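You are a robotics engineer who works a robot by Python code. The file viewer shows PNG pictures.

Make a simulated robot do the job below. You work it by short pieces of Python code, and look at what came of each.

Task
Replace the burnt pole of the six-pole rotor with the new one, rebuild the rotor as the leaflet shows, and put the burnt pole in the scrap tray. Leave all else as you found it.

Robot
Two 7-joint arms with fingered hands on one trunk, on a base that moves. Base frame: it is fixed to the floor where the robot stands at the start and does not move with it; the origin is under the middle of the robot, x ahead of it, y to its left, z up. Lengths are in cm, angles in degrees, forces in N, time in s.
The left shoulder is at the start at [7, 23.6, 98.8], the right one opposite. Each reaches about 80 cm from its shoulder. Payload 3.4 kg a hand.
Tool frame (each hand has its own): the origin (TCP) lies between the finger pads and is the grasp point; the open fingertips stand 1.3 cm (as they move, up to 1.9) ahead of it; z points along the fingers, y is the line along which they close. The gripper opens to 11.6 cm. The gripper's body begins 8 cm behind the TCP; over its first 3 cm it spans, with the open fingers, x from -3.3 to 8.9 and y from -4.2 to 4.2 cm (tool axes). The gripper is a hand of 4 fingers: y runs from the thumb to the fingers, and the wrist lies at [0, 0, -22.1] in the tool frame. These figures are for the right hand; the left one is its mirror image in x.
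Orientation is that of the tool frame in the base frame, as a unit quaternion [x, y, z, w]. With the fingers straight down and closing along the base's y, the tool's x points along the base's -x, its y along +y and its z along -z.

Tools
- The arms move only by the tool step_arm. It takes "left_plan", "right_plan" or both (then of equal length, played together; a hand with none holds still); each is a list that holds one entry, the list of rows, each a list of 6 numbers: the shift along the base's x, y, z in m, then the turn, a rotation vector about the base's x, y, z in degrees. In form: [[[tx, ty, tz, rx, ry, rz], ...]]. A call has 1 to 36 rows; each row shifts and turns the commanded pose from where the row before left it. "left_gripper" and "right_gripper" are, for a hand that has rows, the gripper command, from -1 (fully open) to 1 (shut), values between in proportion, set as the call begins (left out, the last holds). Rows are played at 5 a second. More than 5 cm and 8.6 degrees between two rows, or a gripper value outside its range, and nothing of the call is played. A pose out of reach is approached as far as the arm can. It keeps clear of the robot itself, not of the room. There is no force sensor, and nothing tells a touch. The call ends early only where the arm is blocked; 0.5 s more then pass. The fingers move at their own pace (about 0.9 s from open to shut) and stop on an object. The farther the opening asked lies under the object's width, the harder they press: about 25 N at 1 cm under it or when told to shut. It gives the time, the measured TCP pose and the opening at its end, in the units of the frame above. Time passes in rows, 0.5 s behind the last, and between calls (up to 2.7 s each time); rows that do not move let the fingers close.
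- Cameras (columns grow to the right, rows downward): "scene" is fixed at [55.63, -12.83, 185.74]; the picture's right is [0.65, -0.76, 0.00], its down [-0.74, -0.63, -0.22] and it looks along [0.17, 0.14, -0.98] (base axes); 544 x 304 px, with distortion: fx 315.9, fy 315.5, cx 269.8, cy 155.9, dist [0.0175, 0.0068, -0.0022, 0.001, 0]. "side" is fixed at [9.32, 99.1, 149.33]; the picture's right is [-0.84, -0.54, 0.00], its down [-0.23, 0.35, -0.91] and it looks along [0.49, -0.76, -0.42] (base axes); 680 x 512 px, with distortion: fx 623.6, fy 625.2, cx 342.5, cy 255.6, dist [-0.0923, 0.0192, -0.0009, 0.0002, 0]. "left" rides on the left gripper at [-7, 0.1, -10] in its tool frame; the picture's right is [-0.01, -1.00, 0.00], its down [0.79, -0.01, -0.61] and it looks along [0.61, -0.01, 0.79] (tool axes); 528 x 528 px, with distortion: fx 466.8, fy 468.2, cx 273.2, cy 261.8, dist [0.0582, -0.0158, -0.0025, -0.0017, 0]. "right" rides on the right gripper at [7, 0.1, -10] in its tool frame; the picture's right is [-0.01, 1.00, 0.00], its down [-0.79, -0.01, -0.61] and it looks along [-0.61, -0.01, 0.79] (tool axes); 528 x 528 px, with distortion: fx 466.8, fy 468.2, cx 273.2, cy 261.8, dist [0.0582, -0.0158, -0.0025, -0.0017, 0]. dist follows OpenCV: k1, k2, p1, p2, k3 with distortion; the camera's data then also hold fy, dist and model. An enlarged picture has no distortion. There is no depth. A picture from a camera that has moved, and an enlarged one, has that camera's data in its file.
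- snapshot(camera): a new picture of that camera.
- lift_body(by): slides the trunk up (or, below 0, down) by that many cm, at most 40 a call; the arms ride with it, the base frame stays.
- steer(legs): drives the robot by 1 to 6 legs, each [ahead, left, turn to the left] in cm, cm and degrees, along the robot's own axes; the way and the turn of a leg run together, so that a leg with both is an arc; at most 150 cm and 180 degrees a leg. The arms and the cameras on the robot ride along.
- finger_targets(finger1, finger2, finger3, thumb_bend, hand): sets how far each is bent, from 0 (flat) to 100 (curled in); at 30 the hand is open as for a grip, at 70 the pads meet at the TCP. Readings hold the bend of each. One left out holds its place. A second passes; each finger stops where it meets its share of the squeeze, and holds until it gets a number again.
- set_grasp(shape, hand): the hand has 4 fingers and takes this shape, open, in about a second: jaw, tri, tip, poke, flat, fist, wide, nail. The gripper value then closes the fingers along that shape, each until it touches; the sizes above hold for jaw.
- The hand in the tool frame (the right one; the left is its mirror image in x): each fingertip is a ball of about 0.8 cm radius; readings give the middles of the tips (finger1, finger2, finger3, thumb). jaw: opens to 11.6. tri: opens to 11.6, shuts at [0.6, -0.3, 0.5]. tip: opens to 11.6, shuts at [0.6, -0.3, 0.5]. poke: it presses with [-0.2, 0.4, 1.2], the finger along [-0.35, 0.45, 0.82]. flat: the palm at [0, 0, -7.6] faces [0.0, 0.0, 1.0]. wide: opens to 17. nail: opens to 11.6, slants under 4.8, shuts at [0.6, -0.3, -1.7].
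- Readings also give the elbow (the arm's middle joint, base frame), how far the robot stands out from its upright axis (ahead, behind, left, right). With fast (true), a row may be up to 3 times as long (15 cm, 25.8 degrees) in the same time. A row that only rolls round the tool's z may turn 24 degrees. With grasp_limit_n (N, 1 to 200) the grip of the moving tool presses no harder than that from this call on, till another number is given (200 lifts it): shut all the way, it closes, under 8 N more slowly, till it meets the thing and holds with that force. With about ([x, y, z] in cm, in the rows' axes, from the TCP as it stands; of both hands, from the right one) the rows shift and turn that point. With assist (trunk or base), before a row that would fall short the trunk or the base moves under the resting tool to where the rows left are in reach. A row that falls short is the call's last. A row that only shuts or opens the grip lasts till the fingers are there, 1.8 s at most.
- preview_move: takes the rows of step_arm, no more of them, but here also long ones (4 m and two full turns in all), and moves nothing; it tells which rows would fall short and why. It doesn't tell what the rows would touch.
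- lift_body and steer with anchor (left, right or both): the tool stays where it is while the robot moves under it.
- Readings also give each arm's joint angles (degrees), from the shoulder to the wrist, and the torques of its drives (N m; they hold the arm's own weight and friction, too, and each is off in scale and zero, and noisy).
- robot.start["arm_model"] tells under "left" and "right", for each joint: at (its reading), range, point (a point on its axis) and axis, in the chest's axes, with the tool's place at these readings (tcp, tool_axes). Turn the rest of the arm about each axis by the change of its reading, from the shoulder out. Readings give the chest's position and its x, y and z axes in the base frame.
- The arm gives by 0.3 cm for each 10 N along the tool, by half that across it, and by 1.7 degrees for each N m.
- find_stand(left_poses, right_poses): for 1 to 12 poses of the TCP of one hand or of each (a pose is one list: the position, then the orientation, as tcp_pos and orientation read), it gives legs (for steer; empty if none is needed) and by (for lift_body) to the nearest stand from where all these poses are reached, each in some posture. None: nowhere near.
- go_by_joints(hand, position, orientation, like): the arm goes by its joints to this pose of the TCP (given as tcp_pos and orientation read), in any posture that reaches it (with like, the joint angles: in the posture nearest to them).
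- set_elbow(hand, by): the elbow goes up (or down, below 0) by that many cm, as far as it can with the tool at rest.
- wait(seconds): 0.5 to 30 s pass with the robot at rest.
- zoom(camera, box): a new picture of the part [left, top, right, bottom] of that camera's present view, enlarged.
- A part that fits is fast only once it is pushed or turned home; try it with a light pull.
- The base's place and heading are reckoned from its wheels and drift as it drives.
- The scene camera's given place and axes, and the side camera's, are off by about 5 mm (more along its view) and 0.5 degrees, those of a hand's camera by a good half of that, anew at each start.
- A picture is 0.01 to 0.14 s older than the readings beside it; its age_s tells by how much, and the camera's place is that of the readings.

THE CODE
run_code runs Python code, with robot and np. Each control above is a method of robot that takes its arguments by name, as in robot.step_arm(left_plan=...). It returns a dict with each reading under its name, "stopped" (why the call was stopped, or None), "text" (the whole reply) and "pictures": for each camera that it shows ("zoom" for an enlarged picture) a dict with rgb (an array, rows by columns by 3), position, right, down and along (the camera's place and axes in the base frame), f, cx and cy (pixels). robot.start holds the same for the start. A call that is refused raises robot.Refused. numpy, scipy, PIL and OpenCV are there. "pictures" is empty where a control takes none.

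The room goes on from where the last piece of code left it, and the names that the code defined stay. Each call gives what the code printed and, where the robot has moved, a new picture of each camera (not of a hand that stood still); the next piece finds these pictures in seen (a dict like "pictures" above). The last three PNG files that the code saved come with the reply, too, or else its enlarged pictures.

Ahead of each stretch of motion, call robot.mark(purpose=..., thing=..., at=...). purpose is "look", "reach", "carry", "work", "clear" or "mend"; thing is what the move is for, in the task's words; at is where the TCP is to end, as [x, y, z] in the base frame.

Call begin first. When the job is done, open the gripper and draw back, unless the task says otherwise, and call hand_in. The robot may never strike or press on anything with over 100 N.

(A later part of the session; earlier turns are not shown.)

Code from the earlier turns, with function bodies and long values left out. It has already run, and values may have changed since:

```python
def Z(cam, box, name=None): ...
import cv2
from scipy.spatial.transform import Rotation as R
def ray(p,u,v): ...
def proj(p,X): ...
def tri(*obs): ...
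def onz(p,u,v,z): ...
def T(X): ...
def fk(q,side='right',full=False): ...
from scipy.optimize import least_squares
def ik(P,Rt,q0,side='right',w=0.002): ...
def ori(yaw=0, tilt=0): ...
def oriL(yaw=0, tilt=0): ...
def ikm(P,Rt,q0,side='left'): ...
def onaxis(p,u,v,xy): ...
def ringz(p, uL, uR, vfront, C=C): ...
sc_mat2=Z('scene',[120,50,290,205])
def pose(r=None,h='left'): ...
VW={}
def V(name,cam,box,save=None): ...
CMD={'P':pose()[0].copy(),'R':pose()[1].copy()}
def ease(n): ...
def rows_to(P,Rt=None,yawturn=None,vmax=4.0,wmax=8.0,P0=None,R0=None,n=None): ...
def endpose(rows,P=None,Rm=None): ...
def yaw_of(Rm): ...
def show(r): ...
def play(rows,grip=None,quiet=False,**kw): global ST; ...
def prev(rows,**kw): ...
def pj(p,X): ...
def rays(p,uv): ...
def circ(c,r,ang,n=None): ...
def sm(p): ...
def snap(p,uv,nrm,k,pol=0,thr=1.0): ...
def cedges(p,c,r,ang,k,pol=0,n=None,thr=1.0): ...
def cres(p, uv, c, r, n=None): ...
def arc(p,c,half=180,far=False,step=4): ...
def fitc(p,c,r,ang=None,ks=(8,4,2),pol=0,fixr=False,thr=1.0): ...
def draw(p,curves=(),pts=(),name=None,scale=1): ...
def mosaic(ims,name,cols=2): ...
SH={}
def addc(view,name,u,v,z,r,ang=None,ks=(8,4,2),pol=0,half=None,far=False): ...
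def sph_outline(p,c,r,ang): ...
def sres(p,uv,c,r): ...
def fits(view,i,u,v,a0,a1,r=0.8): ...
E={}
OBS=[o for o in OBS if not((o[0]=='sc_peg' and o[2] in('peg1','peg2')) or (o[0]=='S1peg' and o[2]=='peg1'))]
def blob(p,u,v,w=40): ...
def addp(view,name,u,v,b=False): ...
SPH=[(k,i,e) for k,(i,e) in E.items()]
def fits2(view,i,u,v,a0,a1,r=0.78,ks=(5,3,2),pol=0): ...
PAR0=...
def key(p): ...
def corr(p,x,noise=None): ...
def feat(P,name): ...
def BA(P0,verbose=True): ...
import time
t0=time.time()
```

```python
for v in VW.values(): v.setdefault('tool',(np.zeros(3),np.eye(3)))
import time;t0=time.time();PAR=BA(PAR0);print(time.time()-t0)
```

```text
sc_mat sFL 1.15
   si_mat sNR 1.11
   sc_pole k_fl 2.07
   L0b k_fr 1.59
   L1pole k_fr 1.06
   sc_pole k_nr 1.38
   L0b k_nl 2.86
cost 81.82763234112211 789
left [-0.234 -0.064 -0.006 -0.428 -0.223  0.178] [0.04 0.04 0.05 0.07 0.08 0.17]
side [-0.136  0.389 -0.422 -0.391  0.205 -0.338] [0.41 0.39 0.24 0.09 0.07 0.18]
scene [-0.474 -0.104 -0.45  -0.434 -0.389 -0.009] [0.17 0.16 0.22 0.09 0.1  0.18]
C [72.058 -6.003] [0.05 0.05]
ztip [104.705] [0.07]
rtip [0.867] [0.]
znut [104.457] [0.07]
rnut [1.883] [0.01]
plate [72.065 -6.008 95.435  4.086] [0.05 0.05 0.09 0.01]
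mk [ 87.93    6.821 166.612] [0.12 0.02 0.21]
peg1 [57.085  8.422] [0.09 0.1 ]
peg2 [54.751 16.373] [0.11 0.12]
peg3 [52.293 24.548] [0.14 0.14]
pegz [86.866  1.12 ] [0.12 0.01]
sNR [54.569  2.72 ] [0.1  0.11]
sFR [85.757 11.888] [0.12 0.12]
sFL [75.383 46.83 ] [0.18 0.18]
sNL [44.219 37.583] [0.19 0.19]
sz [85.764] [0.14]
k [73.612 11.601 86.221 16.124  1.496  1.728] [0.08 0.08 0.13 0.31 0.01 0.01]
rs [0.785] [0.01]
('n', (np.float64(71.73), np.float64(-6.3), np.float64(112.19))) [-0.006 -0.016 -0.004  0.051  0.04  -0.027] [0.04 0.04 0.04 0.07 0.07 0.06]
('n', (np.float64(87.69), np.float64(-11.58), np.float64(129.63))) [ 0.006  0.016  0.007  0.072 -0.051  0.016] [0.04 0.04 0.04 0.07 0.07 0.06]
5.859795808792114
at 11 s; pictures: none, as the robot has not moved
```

```python
def G(w): return 1-w/5.8
def cal(p): return corr(p,PAR[p['cam']])
def box_at(cam,X,half):
    s=seen[cam] if cam in seen else robot.start['pictures'][cam]
    if cam=='left':
        s=robot.snapshot(camera='left')['pictures']['left']
    s=dict(s);s['cam']=cam;s['tool']=pose()
    u,v=proj(corr(s,PAR[cam]),np.array(X,float))[0];H,W=s['rgb'].shape[:2]
    hw=half*W/H
    u=np.clip(u,hw,W-hw);v=np.clip(v,half,H-half)
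    return [u-hw,v-half,u+hw,v+half]
def VA(name,cam,X,half,save=None): return V(name,cam,box_at(cam,X,half),save)
CX,CY=PAR['C']
r=play(rows_to([CX,CY,104.5],Rt=oriL(76),vmax=2.5),grip=G(4.4))
p=VA('L2','left',[CX,CY,104.4],130,'a.png')
p=VA('S2','side',[CX,CY,104.4],43,'b.png')
```

```text
t 12.8 stop None tcp [ 72.15  -6.08 104.7 ] err [ 0.09 -0.08  0.2 ] roterr [-0.03  0.41 -0.06] yaw 75.9 w 4.3
  q [118.2, 71.1, -109.6, 117.4, -78.7, 92.6, -164.8] tq [7.57, -2.56, 5.08, -2.82, 0.09, -0.22, -0.15]
  tips [[-1.86, 2.97, 0.54], [1.96, 2.96, 0.49], [1.83, -3.06, 0.46], [-1.94, -2.97, 0.59]] [55.0, 55.0, 55.0, 55.0]
at 13 s; pictures: scene, left, side, a.png, b.png
```

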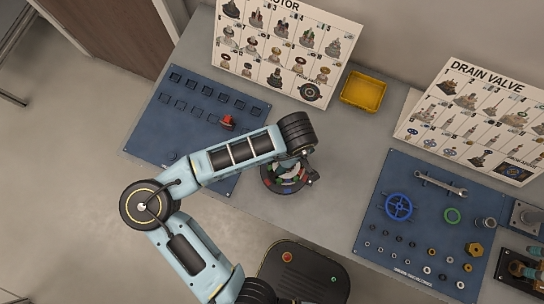

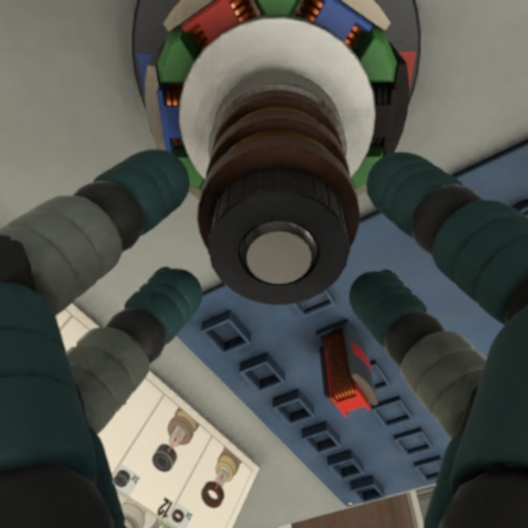

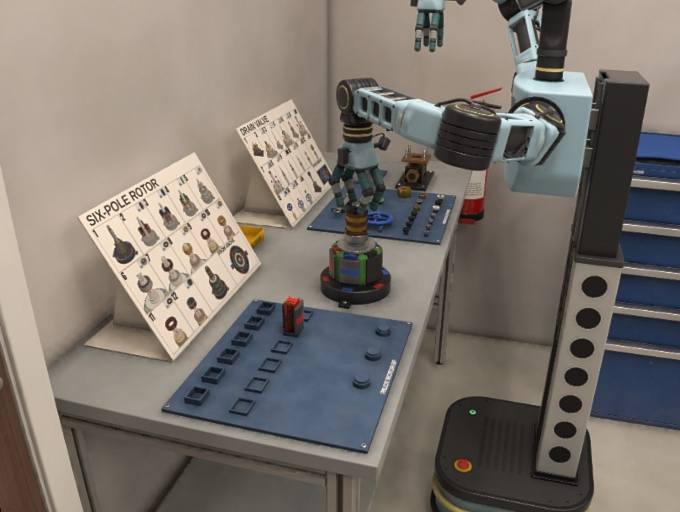

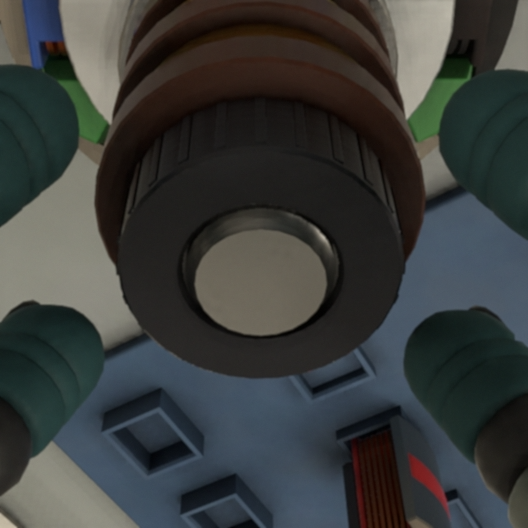

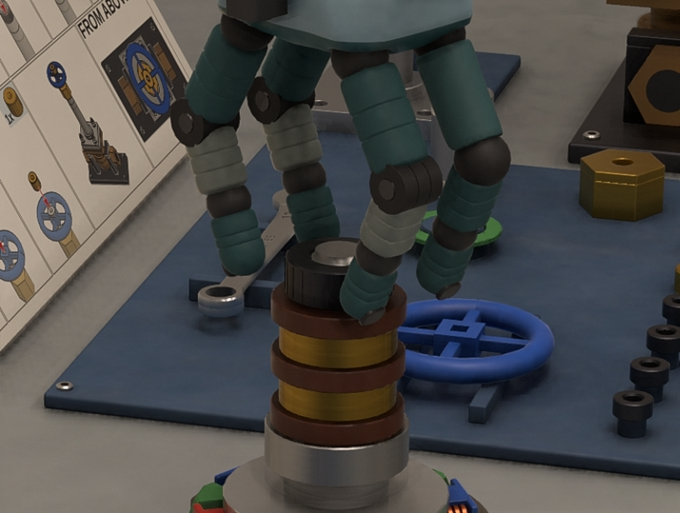

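```python
def autoc(view,name,c,r,ang=None,ks=(8,4,2),pol=0,half=None,far=False,add=True):
    p=cal(VW[view]);c=np.array(c,float)
    if half: ang=arc(p,c,half,far)
    f=fitc(p,c,r,ang,ks,pol)
    if add: OBS.append((view,'c',name,f['uv']))
    SH.setdefault(view,[]).append(f['uv'])
    s=least_squares(lambda x:cres(p,f['uv'],x,r),f['c']);P,Rm=p['tool']
    print(view,name,f['c'].round(2),'r',round(f['r'],3),f['n'],round(f['rms'],2),'| by size',s.x.round(2),'| tool',(Rm.T@(f['c']-P)).round(2));return f
def autos(view,lst,add=True):
    p=cal(VW[view]);P,Rm=p['tool']
    for i,a0,a1 in lst:
        c0=P+Rm@p['tips'][i];c=c0.copy();D=np.linalg.norm(c0-p['position']);ang=np.arange(a0,a1,4.)
        for k in (8,4,2):
            uv=pj(p,sph_outline(p,c,.785,ang));nr=uv-pj(p,c);nr/=np.linalg.norm(nr,axis=1)[:,None]
            e=snap(p,uv,nr,k,thr=0.5)
            if len(e)<8: break
            s=least_squares(lambda x:sres(p,e,p['position']+D*rays(p,x[:2])[0],.785),pj(p,c)[0],loss='cauchy',f_scale=1)
            c=p['position']+D*rays(p,s.x[:2])[0]
        else:
            e=e[np.abs(s.fun)<1.5];print(view,'tip',i,(Rm.T@(c-c0)).round(2),len(e),np.std(s.fun).round(2));SH.setdefault(view,[]).append(e)
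            if add: SPH.append((view,i,e))
autoc('L2','tip',[CX,CY,104.705],0.867,pol=-1)
autoc('L2','nut',[CX,CY,104.457],1.883,half=90,far=True)
autos('L2',[(0,-100,20),(3,160,280),(1,-80,35),(2,150,265)])
VA('L2p','left',[CX,CY,95.4],115);autoc('L2p','plate',[CX,CY,95.435],4.086,half=110,pol=-1)
autos('S2',[(1,20,170)])
PAR=BA(PAR)
mosaic([draw(VW[v],pts=SH[v])[:528,:528] for v in ('L2','L2p','S2')],'a.png',2)
```

```text
L2 tip [ 72.13  -5.89 104.7 ] r 0.869 90 0.18 | by size [ 72.13  -5.9  104.73] | tool [ 0.18 -0.06 -0.  ]
L2 nut [ 72.13  -5.91 104.46] r 1.898 43 0.38 | by size [ 72.11  -5.98 104.55] | tool [ 0.16 -0.06  0.24]
L2 tip 0 [ 0.07  0.02 -0.04] 27 0.56
L2 tip 3 [ 0.03 -0.08 -0.04] 11 1.02
L2 tip 1 [-0.03  0.04  0.01] 29 0.28
L2 tip 2 [ 0.06  0.1  -0.03] 29 0.3
L2p plate [72.15 -5.91 95.44] r 4.111 38 0.45 | by size [72.14 -5.95 95.55] | tool [0.19 0.02 9.26]
S2 tip 1 [-0.05 -0.05 -0.  ] 26 0.66
   sc_mat sFL 1.16
   si_mat sNR 1.06
   sc_pole k_fl 2.06
   L0b k_fr 1.63
   L1pole k_fr 1.07
   sc_pole k_nr 1.38
   L0b k_nl 2.84
cost 96.49054630418274 928
left [-0.254 -0.063  0.02  -0.425 -0.199  0.131] [0.03 0.03 0.04 0.06 0.07 0.15]
side [-0.139  0.24  -0.494 -0.399  0.182 -0.296] [0.36 0.33 0.24 0.09 0.07 0.16]
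scene [-0.437 -0.105 -0.49  -0.433 -0.394  0.03 ] [0.17 0.15 0.2  0.09 0.09 0.17]
C [72.084 -5.999] [0.04 0.04]
ztip [104.726] [0.05]
rtip [0.865] [0.]
znut [104.465] [0.05]
rnut [1.884] [0.01]
plate [72.094 -6.    95.468  4.087] [0.04 0.04 0.07 0.01]
mk [ 87.965   6.814 166.653] [0.08 0.02 0.2 ]
peg1 [57.114  8.407] [0.07 0.08]
peg2 [54.777 16.351] [0.09 0.1 ]
peg3 [52.315 24.517] [0.11 0.11]
pegz [86.901  1.119] [0.09 0.01]
sNR [54.605  2.708] [0.09 0.09]
sFR [85.758 11.885] [0.11 0.11]
sFL [75.362 46.789] [0.16 0.15]
sNL [44.236 37.537] [0.16 0.16]
sz [85.805] [0.1]
k [73.624 11.592 86.264 16.168  1.495  1.726] [0.07 0.07 0.1  0.31 0.01 0.01]
rs [0.783] [0.01]
('n', (np.float64(71.73), np.float64(-6.3), np.float64(112.19))) [ 0.022  0.01   0.019  0.042  0.027 -0.027] [0.03 0.04 0.03 0.06 0.06 0.06]
('n', (np.float64(87.69), np.float64(-11.58), np.float64(129.63))) [ 0.006  0.033  0.01   0.089 -0.06   0.007] [0.04 0.04 0.04 0.07 0.07 0.06]
('n', (np.float64(72.15), np.float64(-6.08), np.float64(104.7))) [-0.028 -0.046 -0.026  0.026  0.02  -0.001] [0.03 0.04 0.04 0.07 0.06 0.08]
at 13 s; pictures: a.png
```

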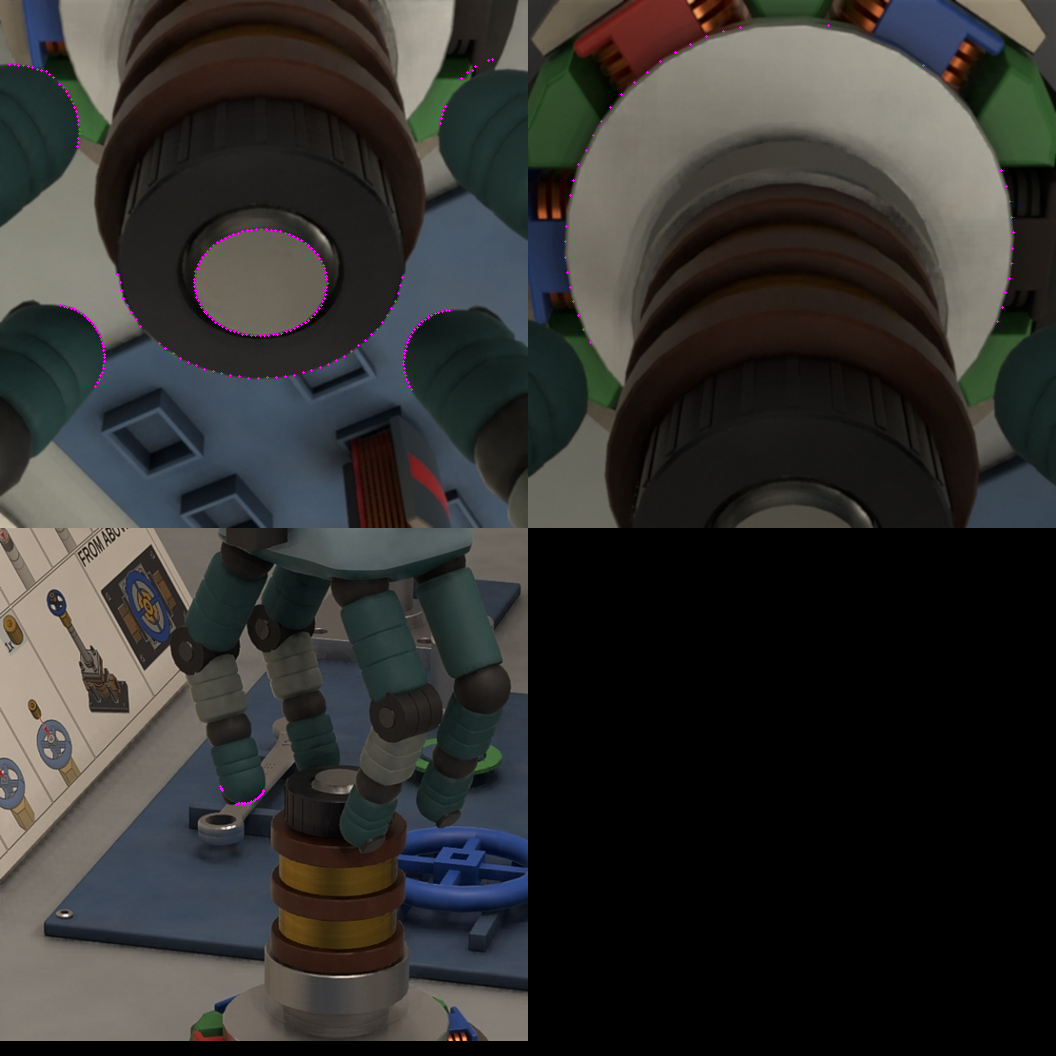

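```python
CX,CY=PAR['C']
robot.mark(purpose='work',thing='rotor nut',at=[CX,CY,104.6])
fix=R.from_rotvec([0.03,-0.3,0],degrees=True).as_matrix()
r=play(rows_to(CMD['P']+[-0.04,0.12,-0.12],Rt=fix@CMD['R'],n=1))
r=play([[0]*6],grip=1)
VA('N0','left',[CX,CY,104.4],110);VA('SN0','side',[CX,CY,104.4],43)
def roll(deg,dz,wmax=20):
    n=int(np.ceil(abs(deg)/wmax));ax=-CMD['R'][:,2];k=np.ones(n+1);k[0]=k[-1]=0.5;k/=k.sum()
    return [list(np.r_[0,0,dz*a/100,np.array([0,0,1.])*deg*a]) for a in k]
print(CMD['R'][:,2])
r=play(roll(120,0.08,15))
VA('N1','left',[CX,CY,104.4],110);VA('SN1','side',[CX,CY,104.4],43)
mosaic([VW[v]['rgb'][:528,-604:-76] if v[0]=='S' else VW[v]['rgb'] for v in ('N0','N1','SN0','SN1')],'a.png',2)
```

```text
t 13.4 stop None tcp [ 72.03  -6.17 104.7 ] err [ 0.01 -0.29  0.32] roterr [ 0.22  0.35 -0.13] yaw 75.9 w 4.37
  q [118.3, 71.6, -109.6, 118.0, -79.2, 92.5, -164.7] tq [8.17, -2.83, 4.77, -3.19, 0.01, -0.23, -0.13]
  tips [[-1.86, 2.97, 0.54], [1.96, 2.96, 0.49], [1.83, -3.06, 0.46], [-1.94, -2.97, 0.59]] [55.0, 55.0, 55.0, 55.0]
t 15.8 stop None tcp [ 71.94  -6.13 104.58] err [-0.08 -0.25  0.2 ] roterr [ 0.36  0.17 -0.13] yaw 75.9 w 1.41
  q [118.2, 71.6, -109.7, 118.2, -79.4, 92.4, -164.5] tq [9.58, -3.36, 5.93, -4.05, -0.16, -0.15, -0.09]
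  tips [[-1.91, 1.3, 0.41], [1.83, 1.62, 0.36], [1.94, -1.5, 0.36], [-1.94, -0.92, 0.3]] [67.0, 65.0, 65.0, 67.0]
[ 5.23596359e-03  5.23596359e-04 -9.99986155e-01]
t 18.2 stop None tcp [ 72.31  -6.02 104.67] err [ 0.29 -0.14  0.21] roterr [-0.19  0.29  0.1 ] yaw 196.1 w 1.37
  q [124.1, 70.5, -115.8, 117.3, -77.3, 91.2, -45.2] tq [9.66, -2.97, 6.09, -3.46, 0.05, 0.58, -0.05]
  tips [[-1.91, 1.3, 0.41], [1.83, 1.62, 0.36], [1.94, -1.5, 0.36], [-1.94, -0.92, 0.3]] [67.0, 65.0, 65.0, 67.0]
at 18 s; pictures: scene, left, side, a.png
```

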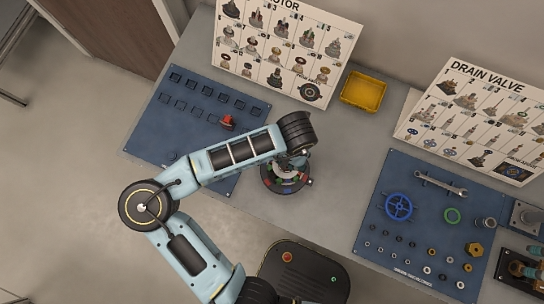

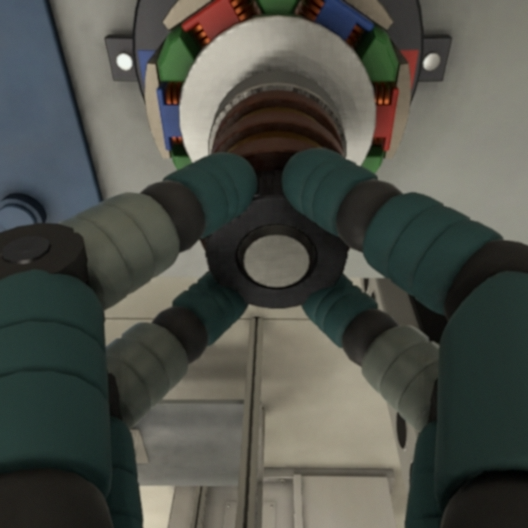

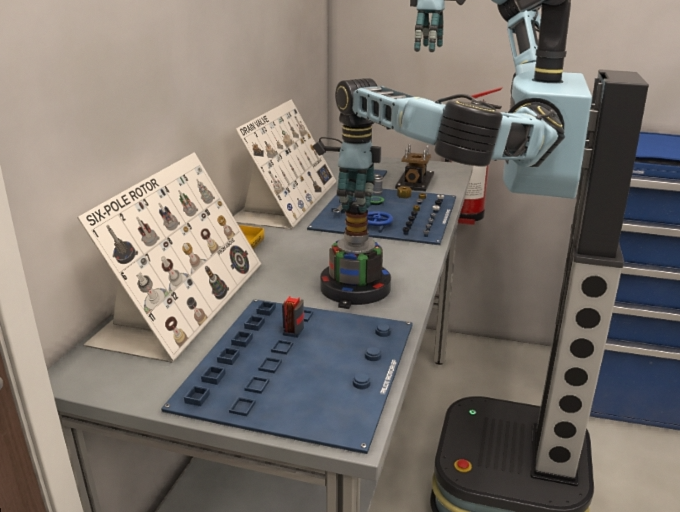

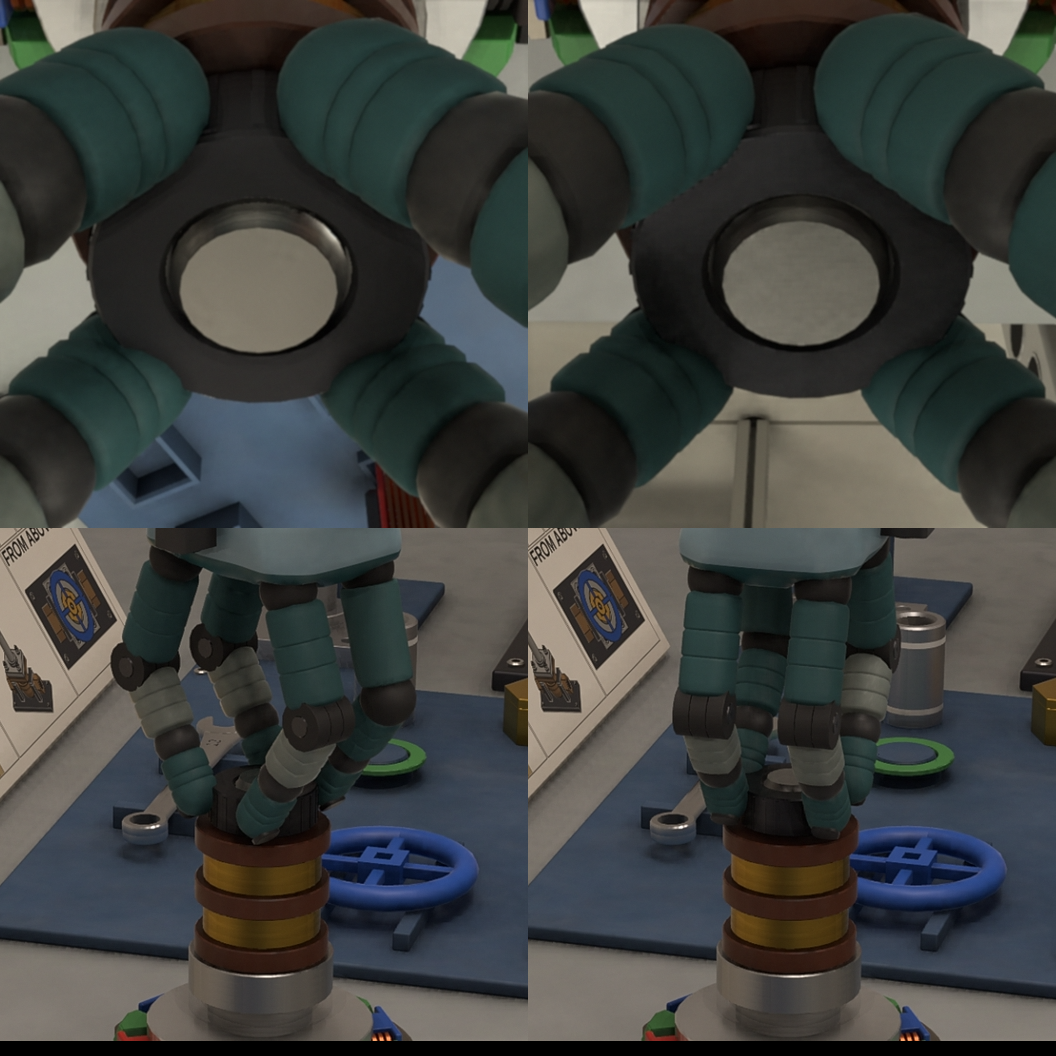

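```python
def nutrise(view,z0=104.47):
    p=cal(VW[view]);P,Rm=p['tool']
    f=fitc(p,[CX,CY,104.726],0.865,pol=-1,ks=(14,6,2))
    c=f['c'].copy();c[2]=z0
    for k in (12,5,2):
        e=cedges(p,c,1.884,arc(p,c,22,True,2),k,pol=1)
        s=least_squares(lambda x:cres(p,e,[c[0],c[1],x[0]],1.884),[c[2]],loss='cauchy');c[2]=s.x[0]
    SH[view]=[f['uv'],e];print(view,'tip',f['c'].round(2),round(f['r'],3),'tool',(Rm.T@(f['c']-P)).round(2),'nut top',c[2].round(3),len(e))
for v in ('L2','N0','N1'): nutrise(v)
for v in ('N0','N1'): autos(v,[(0,-80,20),(3,160,260)],add=False)
mosaic([draw(VW[v],pts=SH[v]) for v in ('N0','N1')],'a.png',2)
```

```text
L2 tip [ 72.12  -5.93 104.73] 0.866 tool [ 0.14 -0.07 -0.03] nut top 104.456 23
N0 tip [ 72.18  -5.85 104.73] 0.865 tool [ 0.33  0.17 -0.14] nut top 104.461 23
N1 tip [ 72.05  -6.11 104.73] 0.866 tool [ 0.28 -0.02 -0.05] nut top 104.512 23
N0 tip 0 [-0.01  0.06 -0.  ] 12 0.72
N0 tip 3 [ 0.08  0.14 -0.03] 21 0.64
N1 tip 0 [ 0.14 -0.05 -0.07] 24 0.77
N1 tip 3 [ 0.01  0.01 -0.01] 21 0.6
at 18 s; pictures: a.png
```

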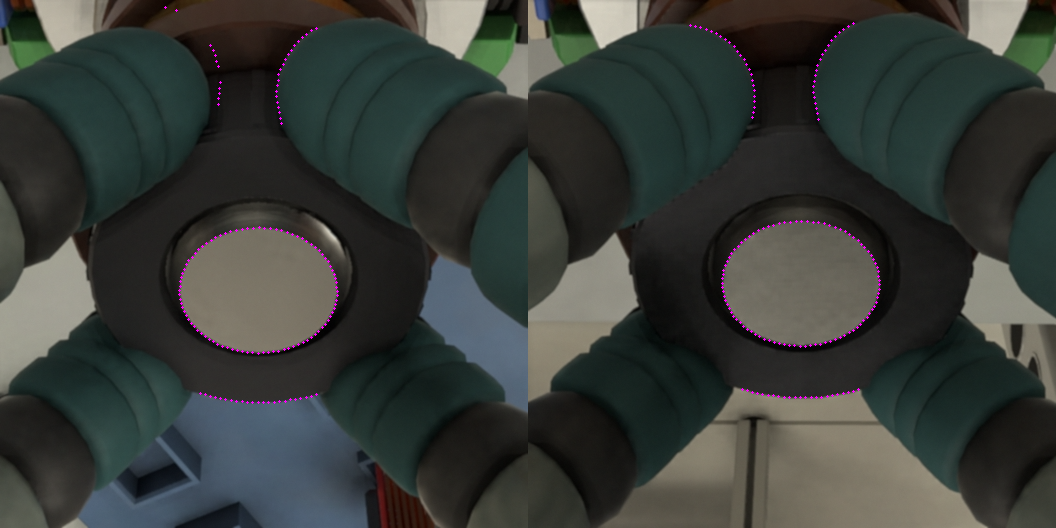

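```python
r=play(roll(208,0.1,20))
VA('N2','left',[CX,CY,104.4],110);VA('SN2','side',[CX,CY,104.4],43)
nutrise('N2',104.6)
mosaic([draw(VW['N2'],pts=SH['N2']),VW['SN2']['rgb'][:528,-604:-76]],'a.png',2)
```

```text
t 21.2 stop None tcp [ 72.02  -6.08 104.79] err [ 0.   -0.2   0.23] roterr [ 0.26 -0.05 -0.21] yaw 43.8 w 1.36
  q [131.2, 69.9, -124.1, 118.4, -76.3, 88.0, 162.3] tq [11.16, -4.09, 6.74, -4.95, -0.31, -0.31, -0.1]
  tips [[-1.91, 1.3, 0.41], [1.83, 1.62, 0.36], [1.94, -1.5, 0.36], [-1.94, -0.92, 0.3]] [67.0, 65.0, 65.0, 67.0]
N2 tip [ 72.3   -5.84 104.73] 0.868 tool [0.37 0.02 0.07] nut top 104.599 23
at 21 s; pictures: scene, left, side, a.png
```

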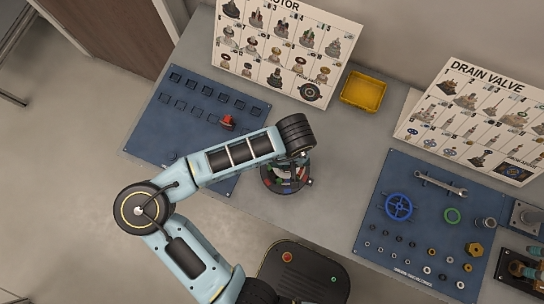

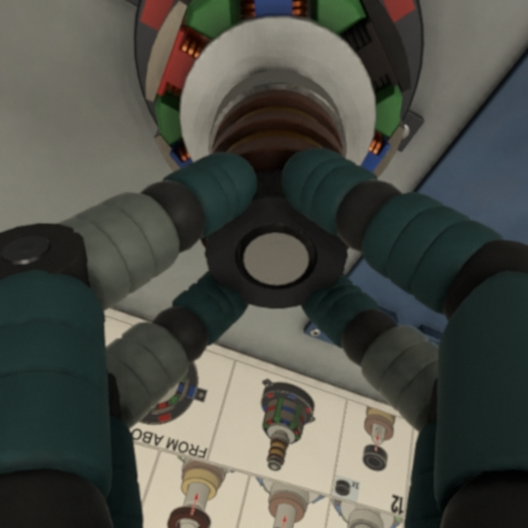

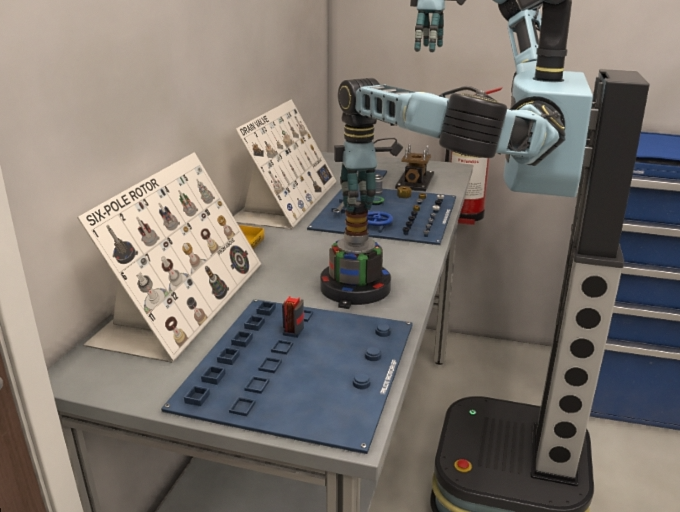

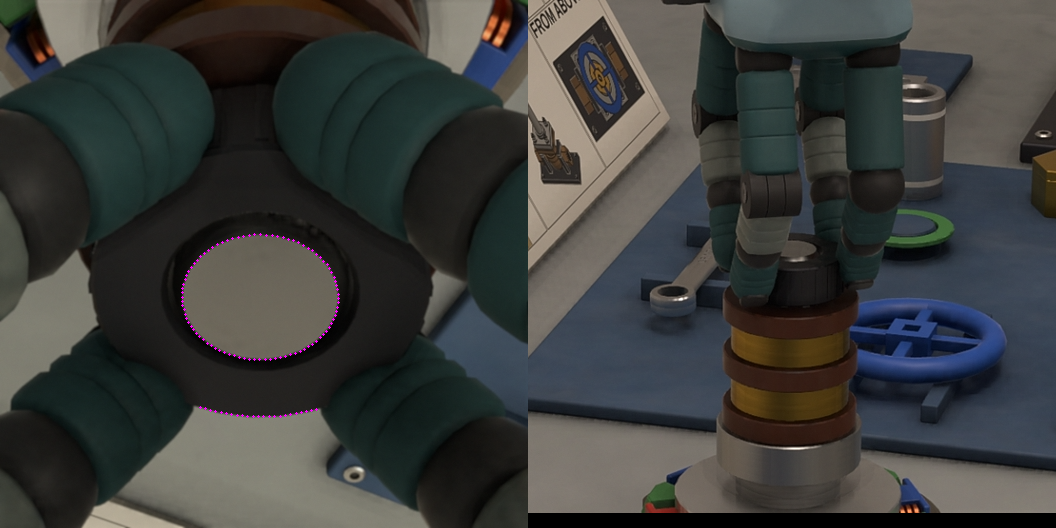

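```python
def nutrise(view,z0=104.47,ks=(14,6,2)):
    p=cal(VW[view]);P,Rm=p['tool']
    f=fitc(p,[CX,CY,104.726],0.865,ang=arc(p,np.array([CX,CY,104.7]),180),pol=-1,ks=(16,6,2))
    c=f['c'].copy();c[2]=z0
    for k in ks:
        e=cedges(p,c,1.884,arc(p,c,22,True,2),k,pol=1)
        s=least_squares(lambda x:cres(p,e,[c[0],c[1],x[0]],1.884),[c[2]],loss='cauchy');c[2]=s.x[0]
    SH[view]=[f['uv'],e];print(view,'tip',f['c'].round(2),round(f['r'],3),f['n'],'tool',(Rm.T@(f['c']-P)).round(2),'nut top',c[2].round(3),len(e));return c[2]
NZ=104.6;TURN=328;bias=0.0
def stroke():
    global NZ,TURN,bias
    play([[0]*6]+roll(-328,-bias,23),grip=G(3.6),quiet=True)
    bias=0.2
    r=play([[0]*6]+roll(328,0.137+bias,23),grip=1,grasp_limit_n=14)
    TURN+=328;VA('N','left',[CX,CY,NZ],110);z=nutrise('N',NZ+0.137);d=z-NZ;NZ=z;print('turned',TURN,'rise',round(d,3));return d
d=stroke()
VA('SN','side',[CX,CY,104.4],43)
mosaic([draw(VW['N'],pts=SH['N']),VW['SN']['rgb'][:528,-604:-76]],'a.png',2)
```

```text
t 31.5 stop None tcp [ 71.79  -6.07 104.96] err [-0.23 -0.19  0.06] roterr [ 0.28  0.21 -0.21] yaw 43.8 w 1.62
  q [131.3, 69.7, -123.5, 118.3, -75.8, 88.8, 162.5] tq [10.38, -4.28, 7.63, -4.67, 0.02, -0.27, -0.03]
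  tips [[-1.89, 1.33, 0.3], [1.89, 1.87, 0.4], [1.84, -1.73, 0.35], [-1.85, -1.11, 0.26]] [67.0, 64.0, 64.0, 66.0]
N tip [ 72.15  -5.87 104.73] 0.867 90 tool [0.4  0.1  0.23] nut top 104.731 23
turned 656 rise 0.131
at 32 s; pictures: scene, side, a.png
```

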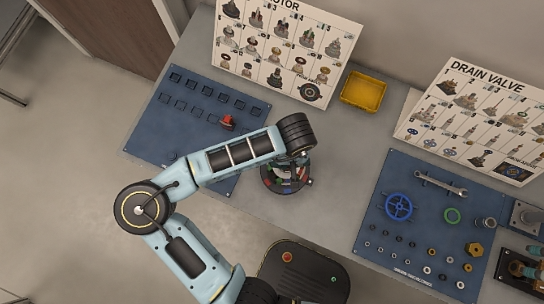

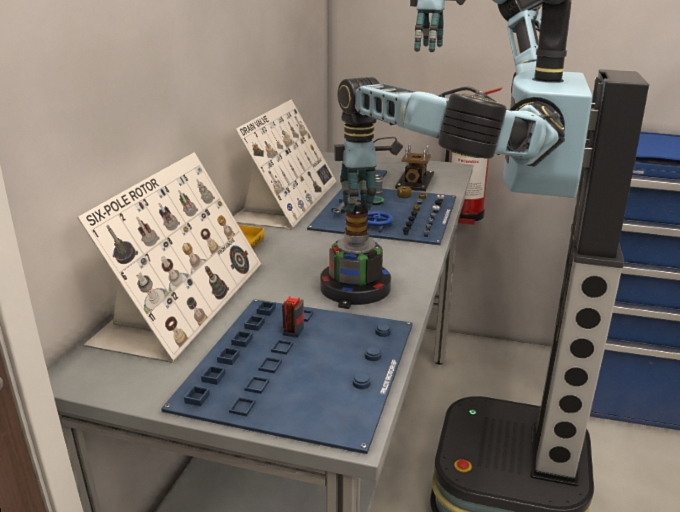

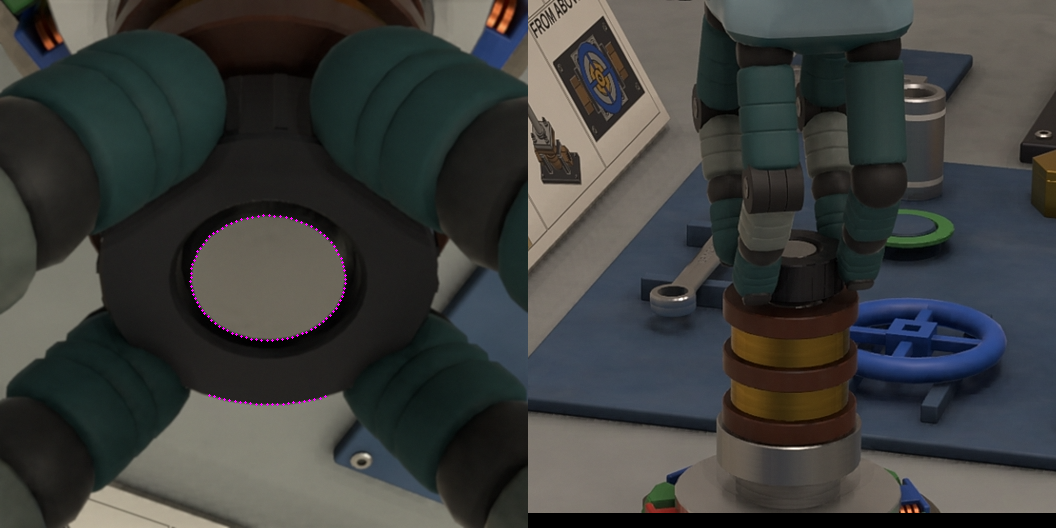

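```python
def stroke(shift=(0,0)):
    global NZ,TURN,bias
    rows=roll(-328,-bias,23)
    for w in rows: w[0]+=shift[0]/100/len(rows);w[1]+=shift[1]/100/len(rows)
    play([[0]*6]+rows,grip=G(3.6),quiet=True)
    bias=0.25
    r=play([[0]*6]+roll(328,0.137+bias,23),grip=1,grasp_limit_n=14)
    TURN+=328;VA('N','left',[CX,CY,NZ],110);z=nutrise('N',NZ+0.137);d=z-NZ;NZ=z;print('turned',TURN,'rise',round(d,3));return d
for i in range(2):
    d=stroke((0.05,0.15) if i==0 else (0,0))
    if not 0.09<d<0.19: break
VA('SN','side',[CX,CY,104.4],43)
mosaic([draw(VW['N'],pts=SH['N']),VW['SN']['rgb'][:528,-604:-76]],'a.png',2)
```

```text
t 40.9 stop None tcp [ 72.07  -6.03 105.1 ] err [ 0.   -0.3   0.02] roterr [-0.19  0.14  0.41] yaw 44.4 w 1.61
  q [131.0, 70.0, -123.0, 117.7, -75.5, 89.1, 162.3] tq [10.93, -3.56, 6.99, -4.97, -0.51, 0.55, -0.09]
  tips [[-1.91, 1.47, 0.41], [1.91, 1.48, 0.56], [1.88, -1.5, 0.46], [-1.85, -1.45, 0.35]] [65.0, 65.0, 66.0, 65.0]
N tip [ 72.2   -5.78 104.73] 0.867 90 tool [ 0.27 -0.08  0.37] nut top 104.868 23
turned 984 rise 0.137
t 50.3 stop None tcp [ 72.04  -5.83 105.27] err [-0.03 -0.1   0.05] roterr [ 0.01 -0.03  0.41] yaw 44.4 w 1.85
  q [129.5, 70.5, -121.3, 118.0, -76.4, 89.5, 162.6] tq [8.5, -4.25, 5.96, -3.11, 0.78, 0.85, -0.06]
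  tips [[-1.85, 1.77, 0.35], [1.88, 1.4, 0.4], [1.88, -1.19, 0.38], [-1.92, -1.62, 0.43]] [64.0, 66.0, 68.0, 63.0]
N tip [ 72.29  -5.79 104.73] 0.868 90 tool [0.21 0.15 0.55] nut top 105.006 19
turned 1312 rise 0.138
at 50 s; pictures: scene, left, side, a.png
```

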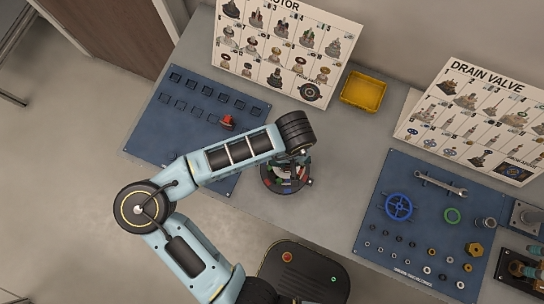

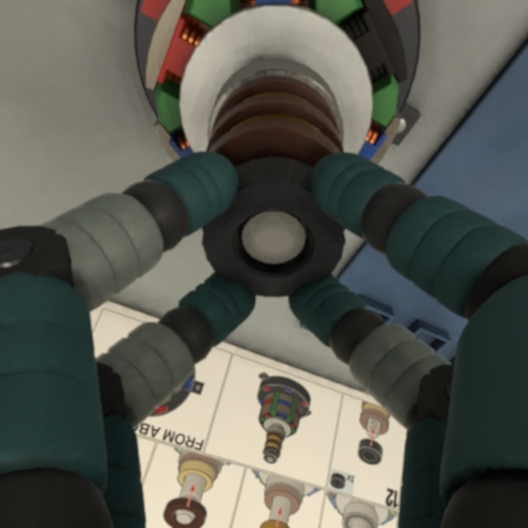

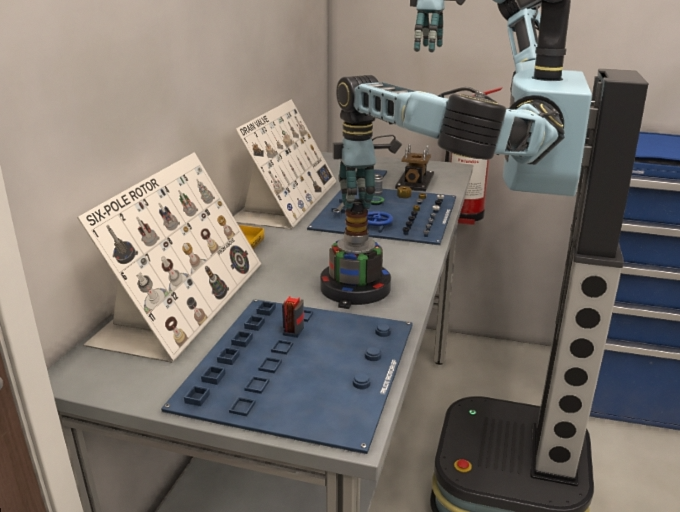

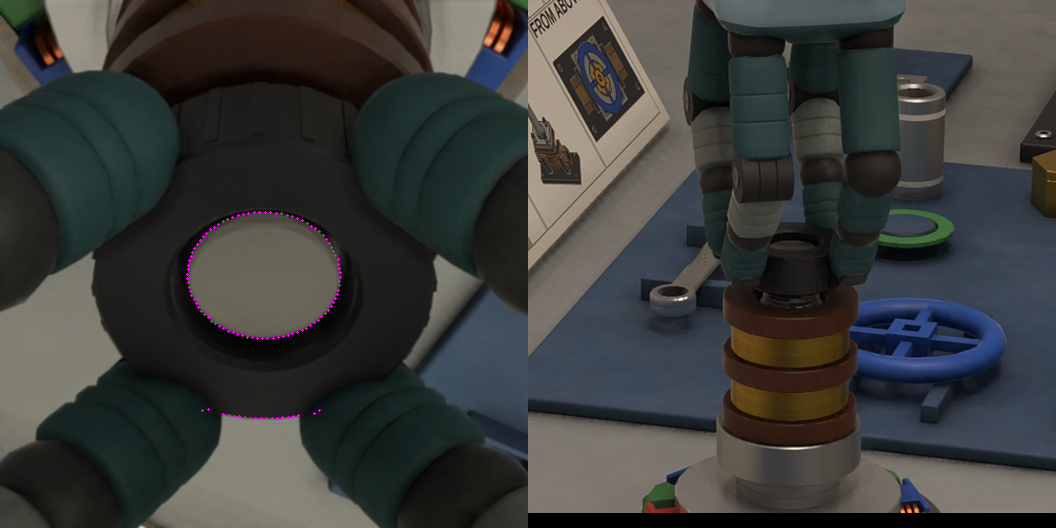

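```python
for v in ('L0','L1','L1tip','L2','L2p','N0','N1','N2','N'):
    p=VW[v];P,Rm=p['tool'];A=np.stack([p['right'],p['down'],p['along']],1)
    print(v,(Rm.T@(p['position']-P)).round(2),R.from_matrix(Rm.T@A).as_euler('xyz',degrees=True).round(2),p['age_s'],round(p['f']),p['cx'],p['cy'])
s=robot.snapshot(camera='left');print(s['text']); s=s['pictures']['left'];print(s['position'],VW['N']['position'])
VA('Nb','left',[CX,CY,NZ],110);nutrise('Nb',NZ)
autos('Nb',[(0,-80,20),(3,160,260)],add=False)
p=cal(VW['Nb']);P,Rm=p['tool']
draw(p,curves=[sph_outline(p,P+Rm@t,.785,np.arange(0,360,3.)) for t in p['tips']]+[circ([CX,CY,104.726],.865,np.arange(0,360,3.))],name='a.png',scale=2);
```

```text
L0 [-7.08  0.1  -9.95] [-37.5    0.1  -90.53] 0.046 1345 493.8 615.6
L1 [ -7.14   0.1  -10.09] [-3.721e+01 -6.000e-02 -9.034e+01] 0.037 885 269.5 489.2
L1tip [ -7.14   0.1  -10.09] [-3.721e+01 -6.000e-02 -9.034e+01] 0.037 1902 276.6 753.9
L2 [ -7.07   0.09 -10.01] [-37.38  -0.15 -90.48] 0.037 952 249.0 290.8
L2p [ -7.07   0.09 -10.01] [-37.38  -0.15 -90.48] 0.037 1076 251.7 574.3
N0 [-6.88  0.28 -9.99] [-37.24   0.15 -90.51] 0.035 1124 253.5 289.0
N1 [-6.96  0.12 -9.94] [-37.37   0.14 -90.5 ] 0.034 1124 265.2 285.3
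N2 [-6.87  0.08 -9.92] [-37.38  -0.21 -90.4 ] 0.032 1124 253.3 304.1
N [ -6.76   0.2  -10.05] [-3.738e+01  8.000e-02 -9.050e+01] 0.049 1124 263.1 333.9
taken
[ 67.3  -10.68 115.31] [ 67.3  -10.68 115.31]
Nb tip [ 72.29  -5.79 104.73] 0.868 90 tool [0.21 0.15 0.55] nut top 105.008 19
Nb tip 0 [-0.06  0.01  0.03] 14 1.19
Nb tip 3 [ 0.11  0.06 -0.04] 12 1.12
at 50 s; pictures: a.png
```

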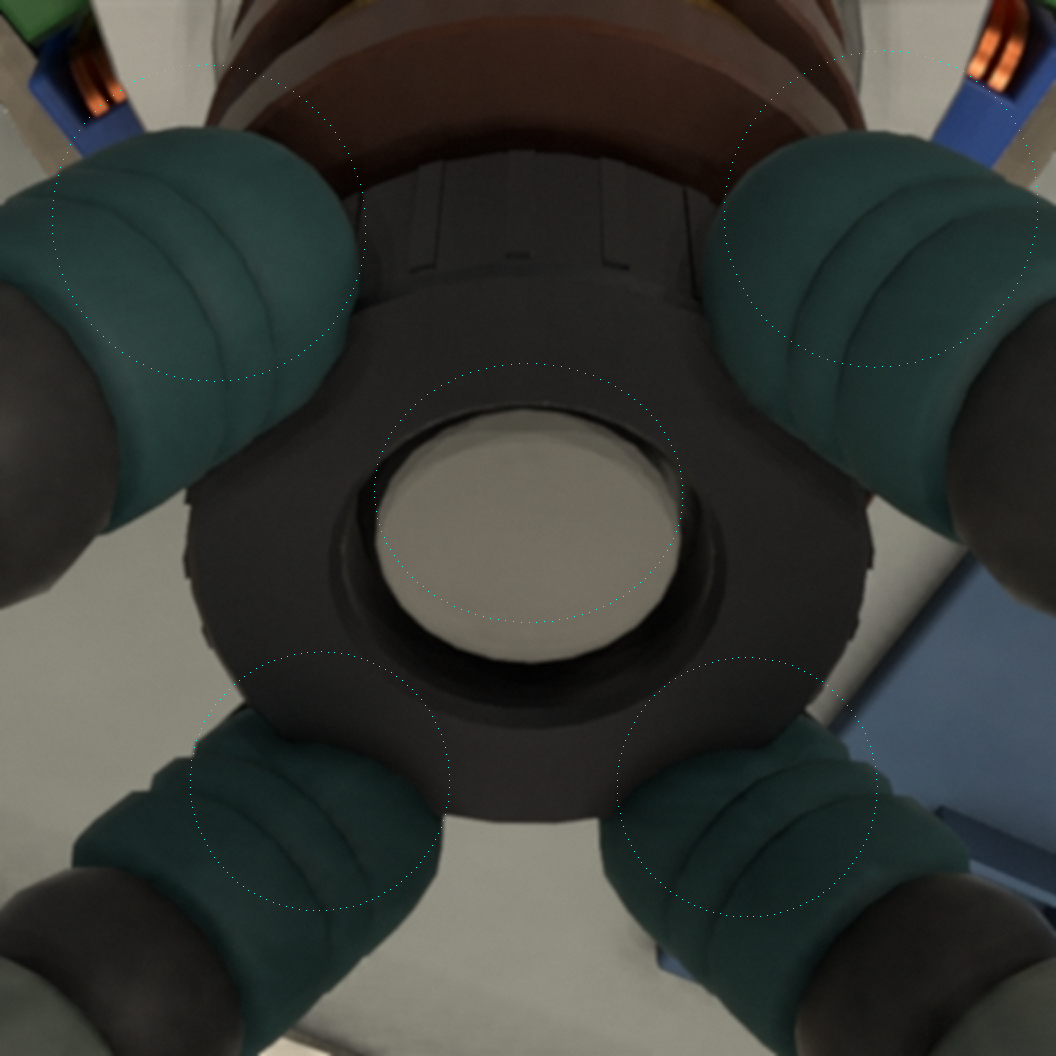

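```python
MT=np.array([-7.,0.1,-10.]);MR=R.from_euler('xyz',[-37.35,0,-90.47],degrees=True).as_matrix()
def rigid(p):
    if p['cam']!='left' or p.get('rigid'): return p
    P,Rm=p['tool'];A=np.stack([p['right'],p['down'],p['along']],1)
    Rc=R.from_matrix(A@MR.T);Ra=R.concatenate([Rc,R.from_matrix(Rm)]).mean().as_matrix()
    Pa=0.5*(P+p['position']-Ra@MT)
    p['key']=tuple(P.round(2));p['tool']=(Pa,Ra);p['position']=Pa+Ra@MT;p['right'],p['down'],p['along']=(Ra@MR).T;p['rigid']=True
    t=p['tips'].copy();t[:,0]=[-1.9,1.9,1.9,-1.9];p['tips']=t
    return p
def key(p): return p.get('key',tuple(p['tool'][0].round(2)))
for p in VW.values(): rigid(p)
_V=V
def V(name,cam,box,save=None): return rigid(_V(name,cam,box,save))
def box_at(cam,X,half):
    s=dict(robot.start['pictures'][cam]);s['cam']=cam;s['tool']=pose()
    if cam=='left':
        P,Rm=pose();s['position']=P+Rm@MT;s['right'],s['down'],s['along']=(Rm@MR).T
    u,v=proj(corr(s,PAR[cam]),np.array(X,float))[0];H,W=s['rgb'].shape[:2];hw=half*W/H
    u=np.clip(u,hw,W-hw);v=np.clip(v,half,H-half)
    return [u-hw,v-half,u+hw,v+half]
SPH=[s for s in SPH if not(s[0]=='L2' and s[1]==3)]
for v in ('N0','N1','N2'): OBS.append((v,'c','tip',SH[v][0]))
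import inspect
PAR={k:v for k,v in PAR.items() if type(k)==str}
PAR=BA(PAR)
p=cal(VW['Nb']);P,Rm=p['tool'];nutrise('Nb',NZ)
draw(p,curves=[sph_outline(p,P+Rm@t,.785,np.arange(0,360,3.)) for t in p['tips']]+[circ([*PAR['C'],PAR['ztip'][0]],.865,np.arange(0,360,3.))],name='a.png',scale=1.5);
```

```text
sc_mat sFL 1.18
   sc_pole k_fl 2.04
   L0b k_fr 1.73
   L1pole k_fr 1.07
   L1pole k_nr 0.96
   sc_pole k_nr 1.41
   L0b k_nl 2.77
cost 92.3363557161623 1027
left [-0.353 -0.033  0.018 -0.431 -0.151  0.074] [0.03 0.03 0.04 0.06 0.07 0.15]
side [-0.291  0.033 -0.503 -0.381  0.144 -0.191] [0.35 0.3  0.23 0.09 0.07 0.16]
scene [-0.385 -0.17  -0.492 -0.409 -0.391  0.124] [0.16 0.15 0.19 0.08 0.09 0.16]
C [72.114 -6.005] [0.03 0.03]
ztip [104.753] [0.04]
rtip [0.865] [0.]
znut [104.494] [0.04]
rnut [1.883] [0.01]
plate [72.121 -6.002 95.504  4.084] [0.03 0.03 0.05 0.01]
mk [ 88.006   6.81  166.717] [0.07 0.02 0.2 ]
peg1 [57.124  8.384] [0.06 0.06]
peg2 [54.777 16.319] [0.08 0.08]
peg3 [52.302 24.473] [0.1 0.1]
pegz [86.951  1.119] [0.08 0.01]
sNR [54.627  2.679] [0.07 0.08]
sFR [85.746 11.905] [0.11 0.11]
sFL [75.294 46.769] [0.16 0.14]
sNL [44.199 37.483] [0.15 0.14]
sz [85.872] [0.09]
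k [73.619 11.593 86.309 16.255  1.494  1.726] [0.06 0.05 0.09 0.3  0.01 0.01]
rs [0.779] [0.01]
('n', (np.float64(72.15), np.float64(-6.08), np.float64(104.7))) [ 0.007  0.012  0.001  0.024 -0.015 -0.004] [0.03 0.03 0.03 0.07 0.06 0.08]
('n', (np.float64(71.73), np.float64(-6.3), np.float64(112.19))) [ 0.053  0.011  0.049 -0.022 -0.001 -0.058] [0.03 0.03 0.03 0.06 0.06 0.07]
('n', (np.float64(87.69), np.float64(-11.58), np.float64(129.63))) [ 0.016 -0.008  0.018  0.024  0.003  0.063] [0.04 0.04 0.04 0.06 0.06 0.07]
('n', (np.float64(72.02), np.float64(-6.08), np.float64(104.79))) [-0.051 -0.034 -0.052 -0.003  0.001 -0.   ] [0.03 0.03 0.04 0.08 0.08 0.08]
('n', (np.float64(71.94), np.float64(-6.13), np.float64(104.58))) [ 0.011 -0.025 -0.006 -0.001 -0.001 -0.   ] [0.03 0.03 0.03 0.08 0.08 0.08]
('n', (np.float64(72.31), np.float64(-6.02), np.float64(104.67))) [-0.036  0.046 -0.007  0.001 -0.005 -0.   ] [0.04 0.03 0.03 0.08 0.08 0.08]
Nb tip [ 72.12  -5.95 104.73] 0.866 90 tool [-0.15  0.09  0.57] nut top 105.004 19
at 50 s; pictures: a.png
```

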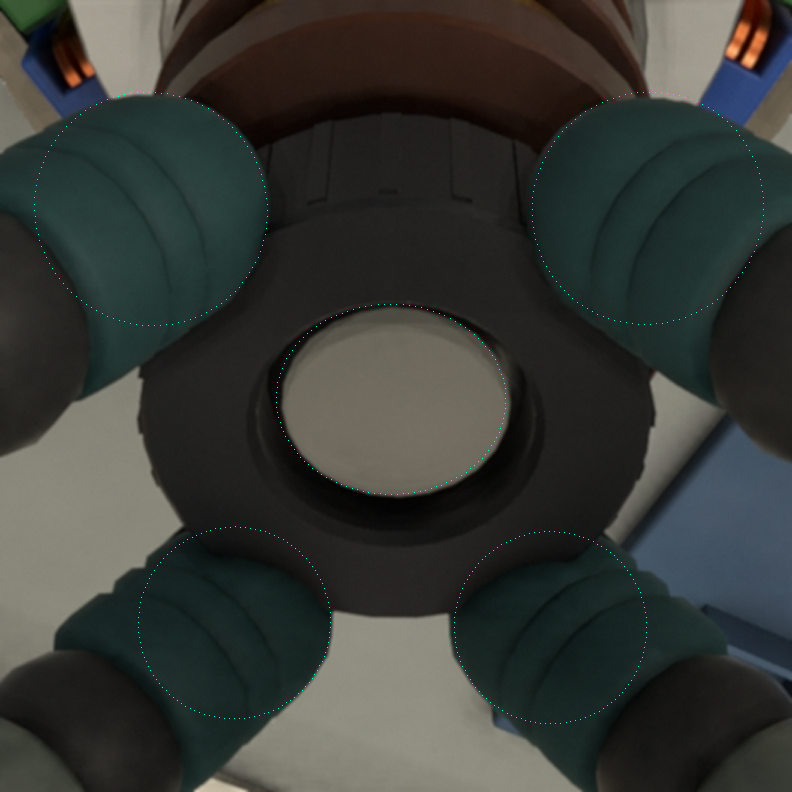

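```python
CX,CY=PAR['C'];ZT=PAR['ztip'][0]
def nutrise(view,z0=104.47,ks=(14,6,2)):
    p=cal(VW[view]);P,Rm=p['tool'];c0=np.array([CX,CY,ZT])
    f=fitc(p,c0,0.865,ang=arc(p,c0,75,True,2),pol=-1,ks=(16,6,2),fixr=True)
    c=f['c'].copy();c[2]=z0
    for k in ks:
        e=cedges(p,c,1.884,arc(p,c,14,True,1),k,pol=1)
        s=least_squares(lambda x:cres(p,e,[c[0],c[1],x[0]],1.884),[c[2]],loss='cauchy');c[2]=s.x[0]
    SH[view]=[f['uv'],e];print(view,'tip',f['c'].round(2),f['n'],'tool',(Rm.T@(f['c']-P)).round(2),'nut top',c[2].round(3),len(e));return c[2]
NZ=nutrise('Nb',NZ)
def stroke(shift=(0,0,0)):
    global NZ,TURN,bias
    rows=roll(-328,-bias,23)
    for w in rows:
        for j in range(3): w[j]+=shift[j]/100/len(rows)
    play([[0]*6]+rows,grip=G(3.6),quiet=True)
    bias=0.25
    r=play([[0]*6]+roll(328,0.137+bias,23),grip=1,grasp_limit_n=14)
    TURN+=328;VA('N','left',[CX,CY,NZ],110);z=nutrise('N',NZ+0.137);d=z-NZ;NZ=z;print('turned',TURN,'rise',round(d,3));return d
for i in range(3):
    d=stroke((0,-0.08,-0.25) if i==0 else (0,0,0))
    if not 0.10<d<0.18: break
VA('SN','side',[CX,CY,104.4],43)
mosaic([draw(VW['N'],pts=SH['N']),VW['SN']['rgb'][:528,-604:-76]],'a.png',2)
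```

```text
Nb tip [ 72.11  -5.96 104.75] 76 tool [-0.17  0.09  0.55] nut top 105.025 29
t 60.1 stop None tcp [ 71.9   -6.11 105.62] err [-0.17 -0.3   0.51] roterr [0.22 0.06 0.16] yaw 44.2 w 1.89
  q [131.0, 69.7, -122.4, 118.0, -75.6, 89.5, 162.8] tq [7.45, -4.45, 4.54, -3.0, 0.55, -0.07, -0.08]
  tips [[-1.92, 1.3, 0.34], [1.88, 1.59, 0.47], [1.92, -1.55, 0.33], [-1.95, -1.4, 0.32]] [67.0, 65.0, 65.0, 64.0]
N tip [ 72.11  -5.97 104.75] 76 tool [ 0.2  -0.03  0.8 ] nut top 105.389 29
turned 1640 rise 0.364
at 60 s; pictures: scene, left, side, a.png
```

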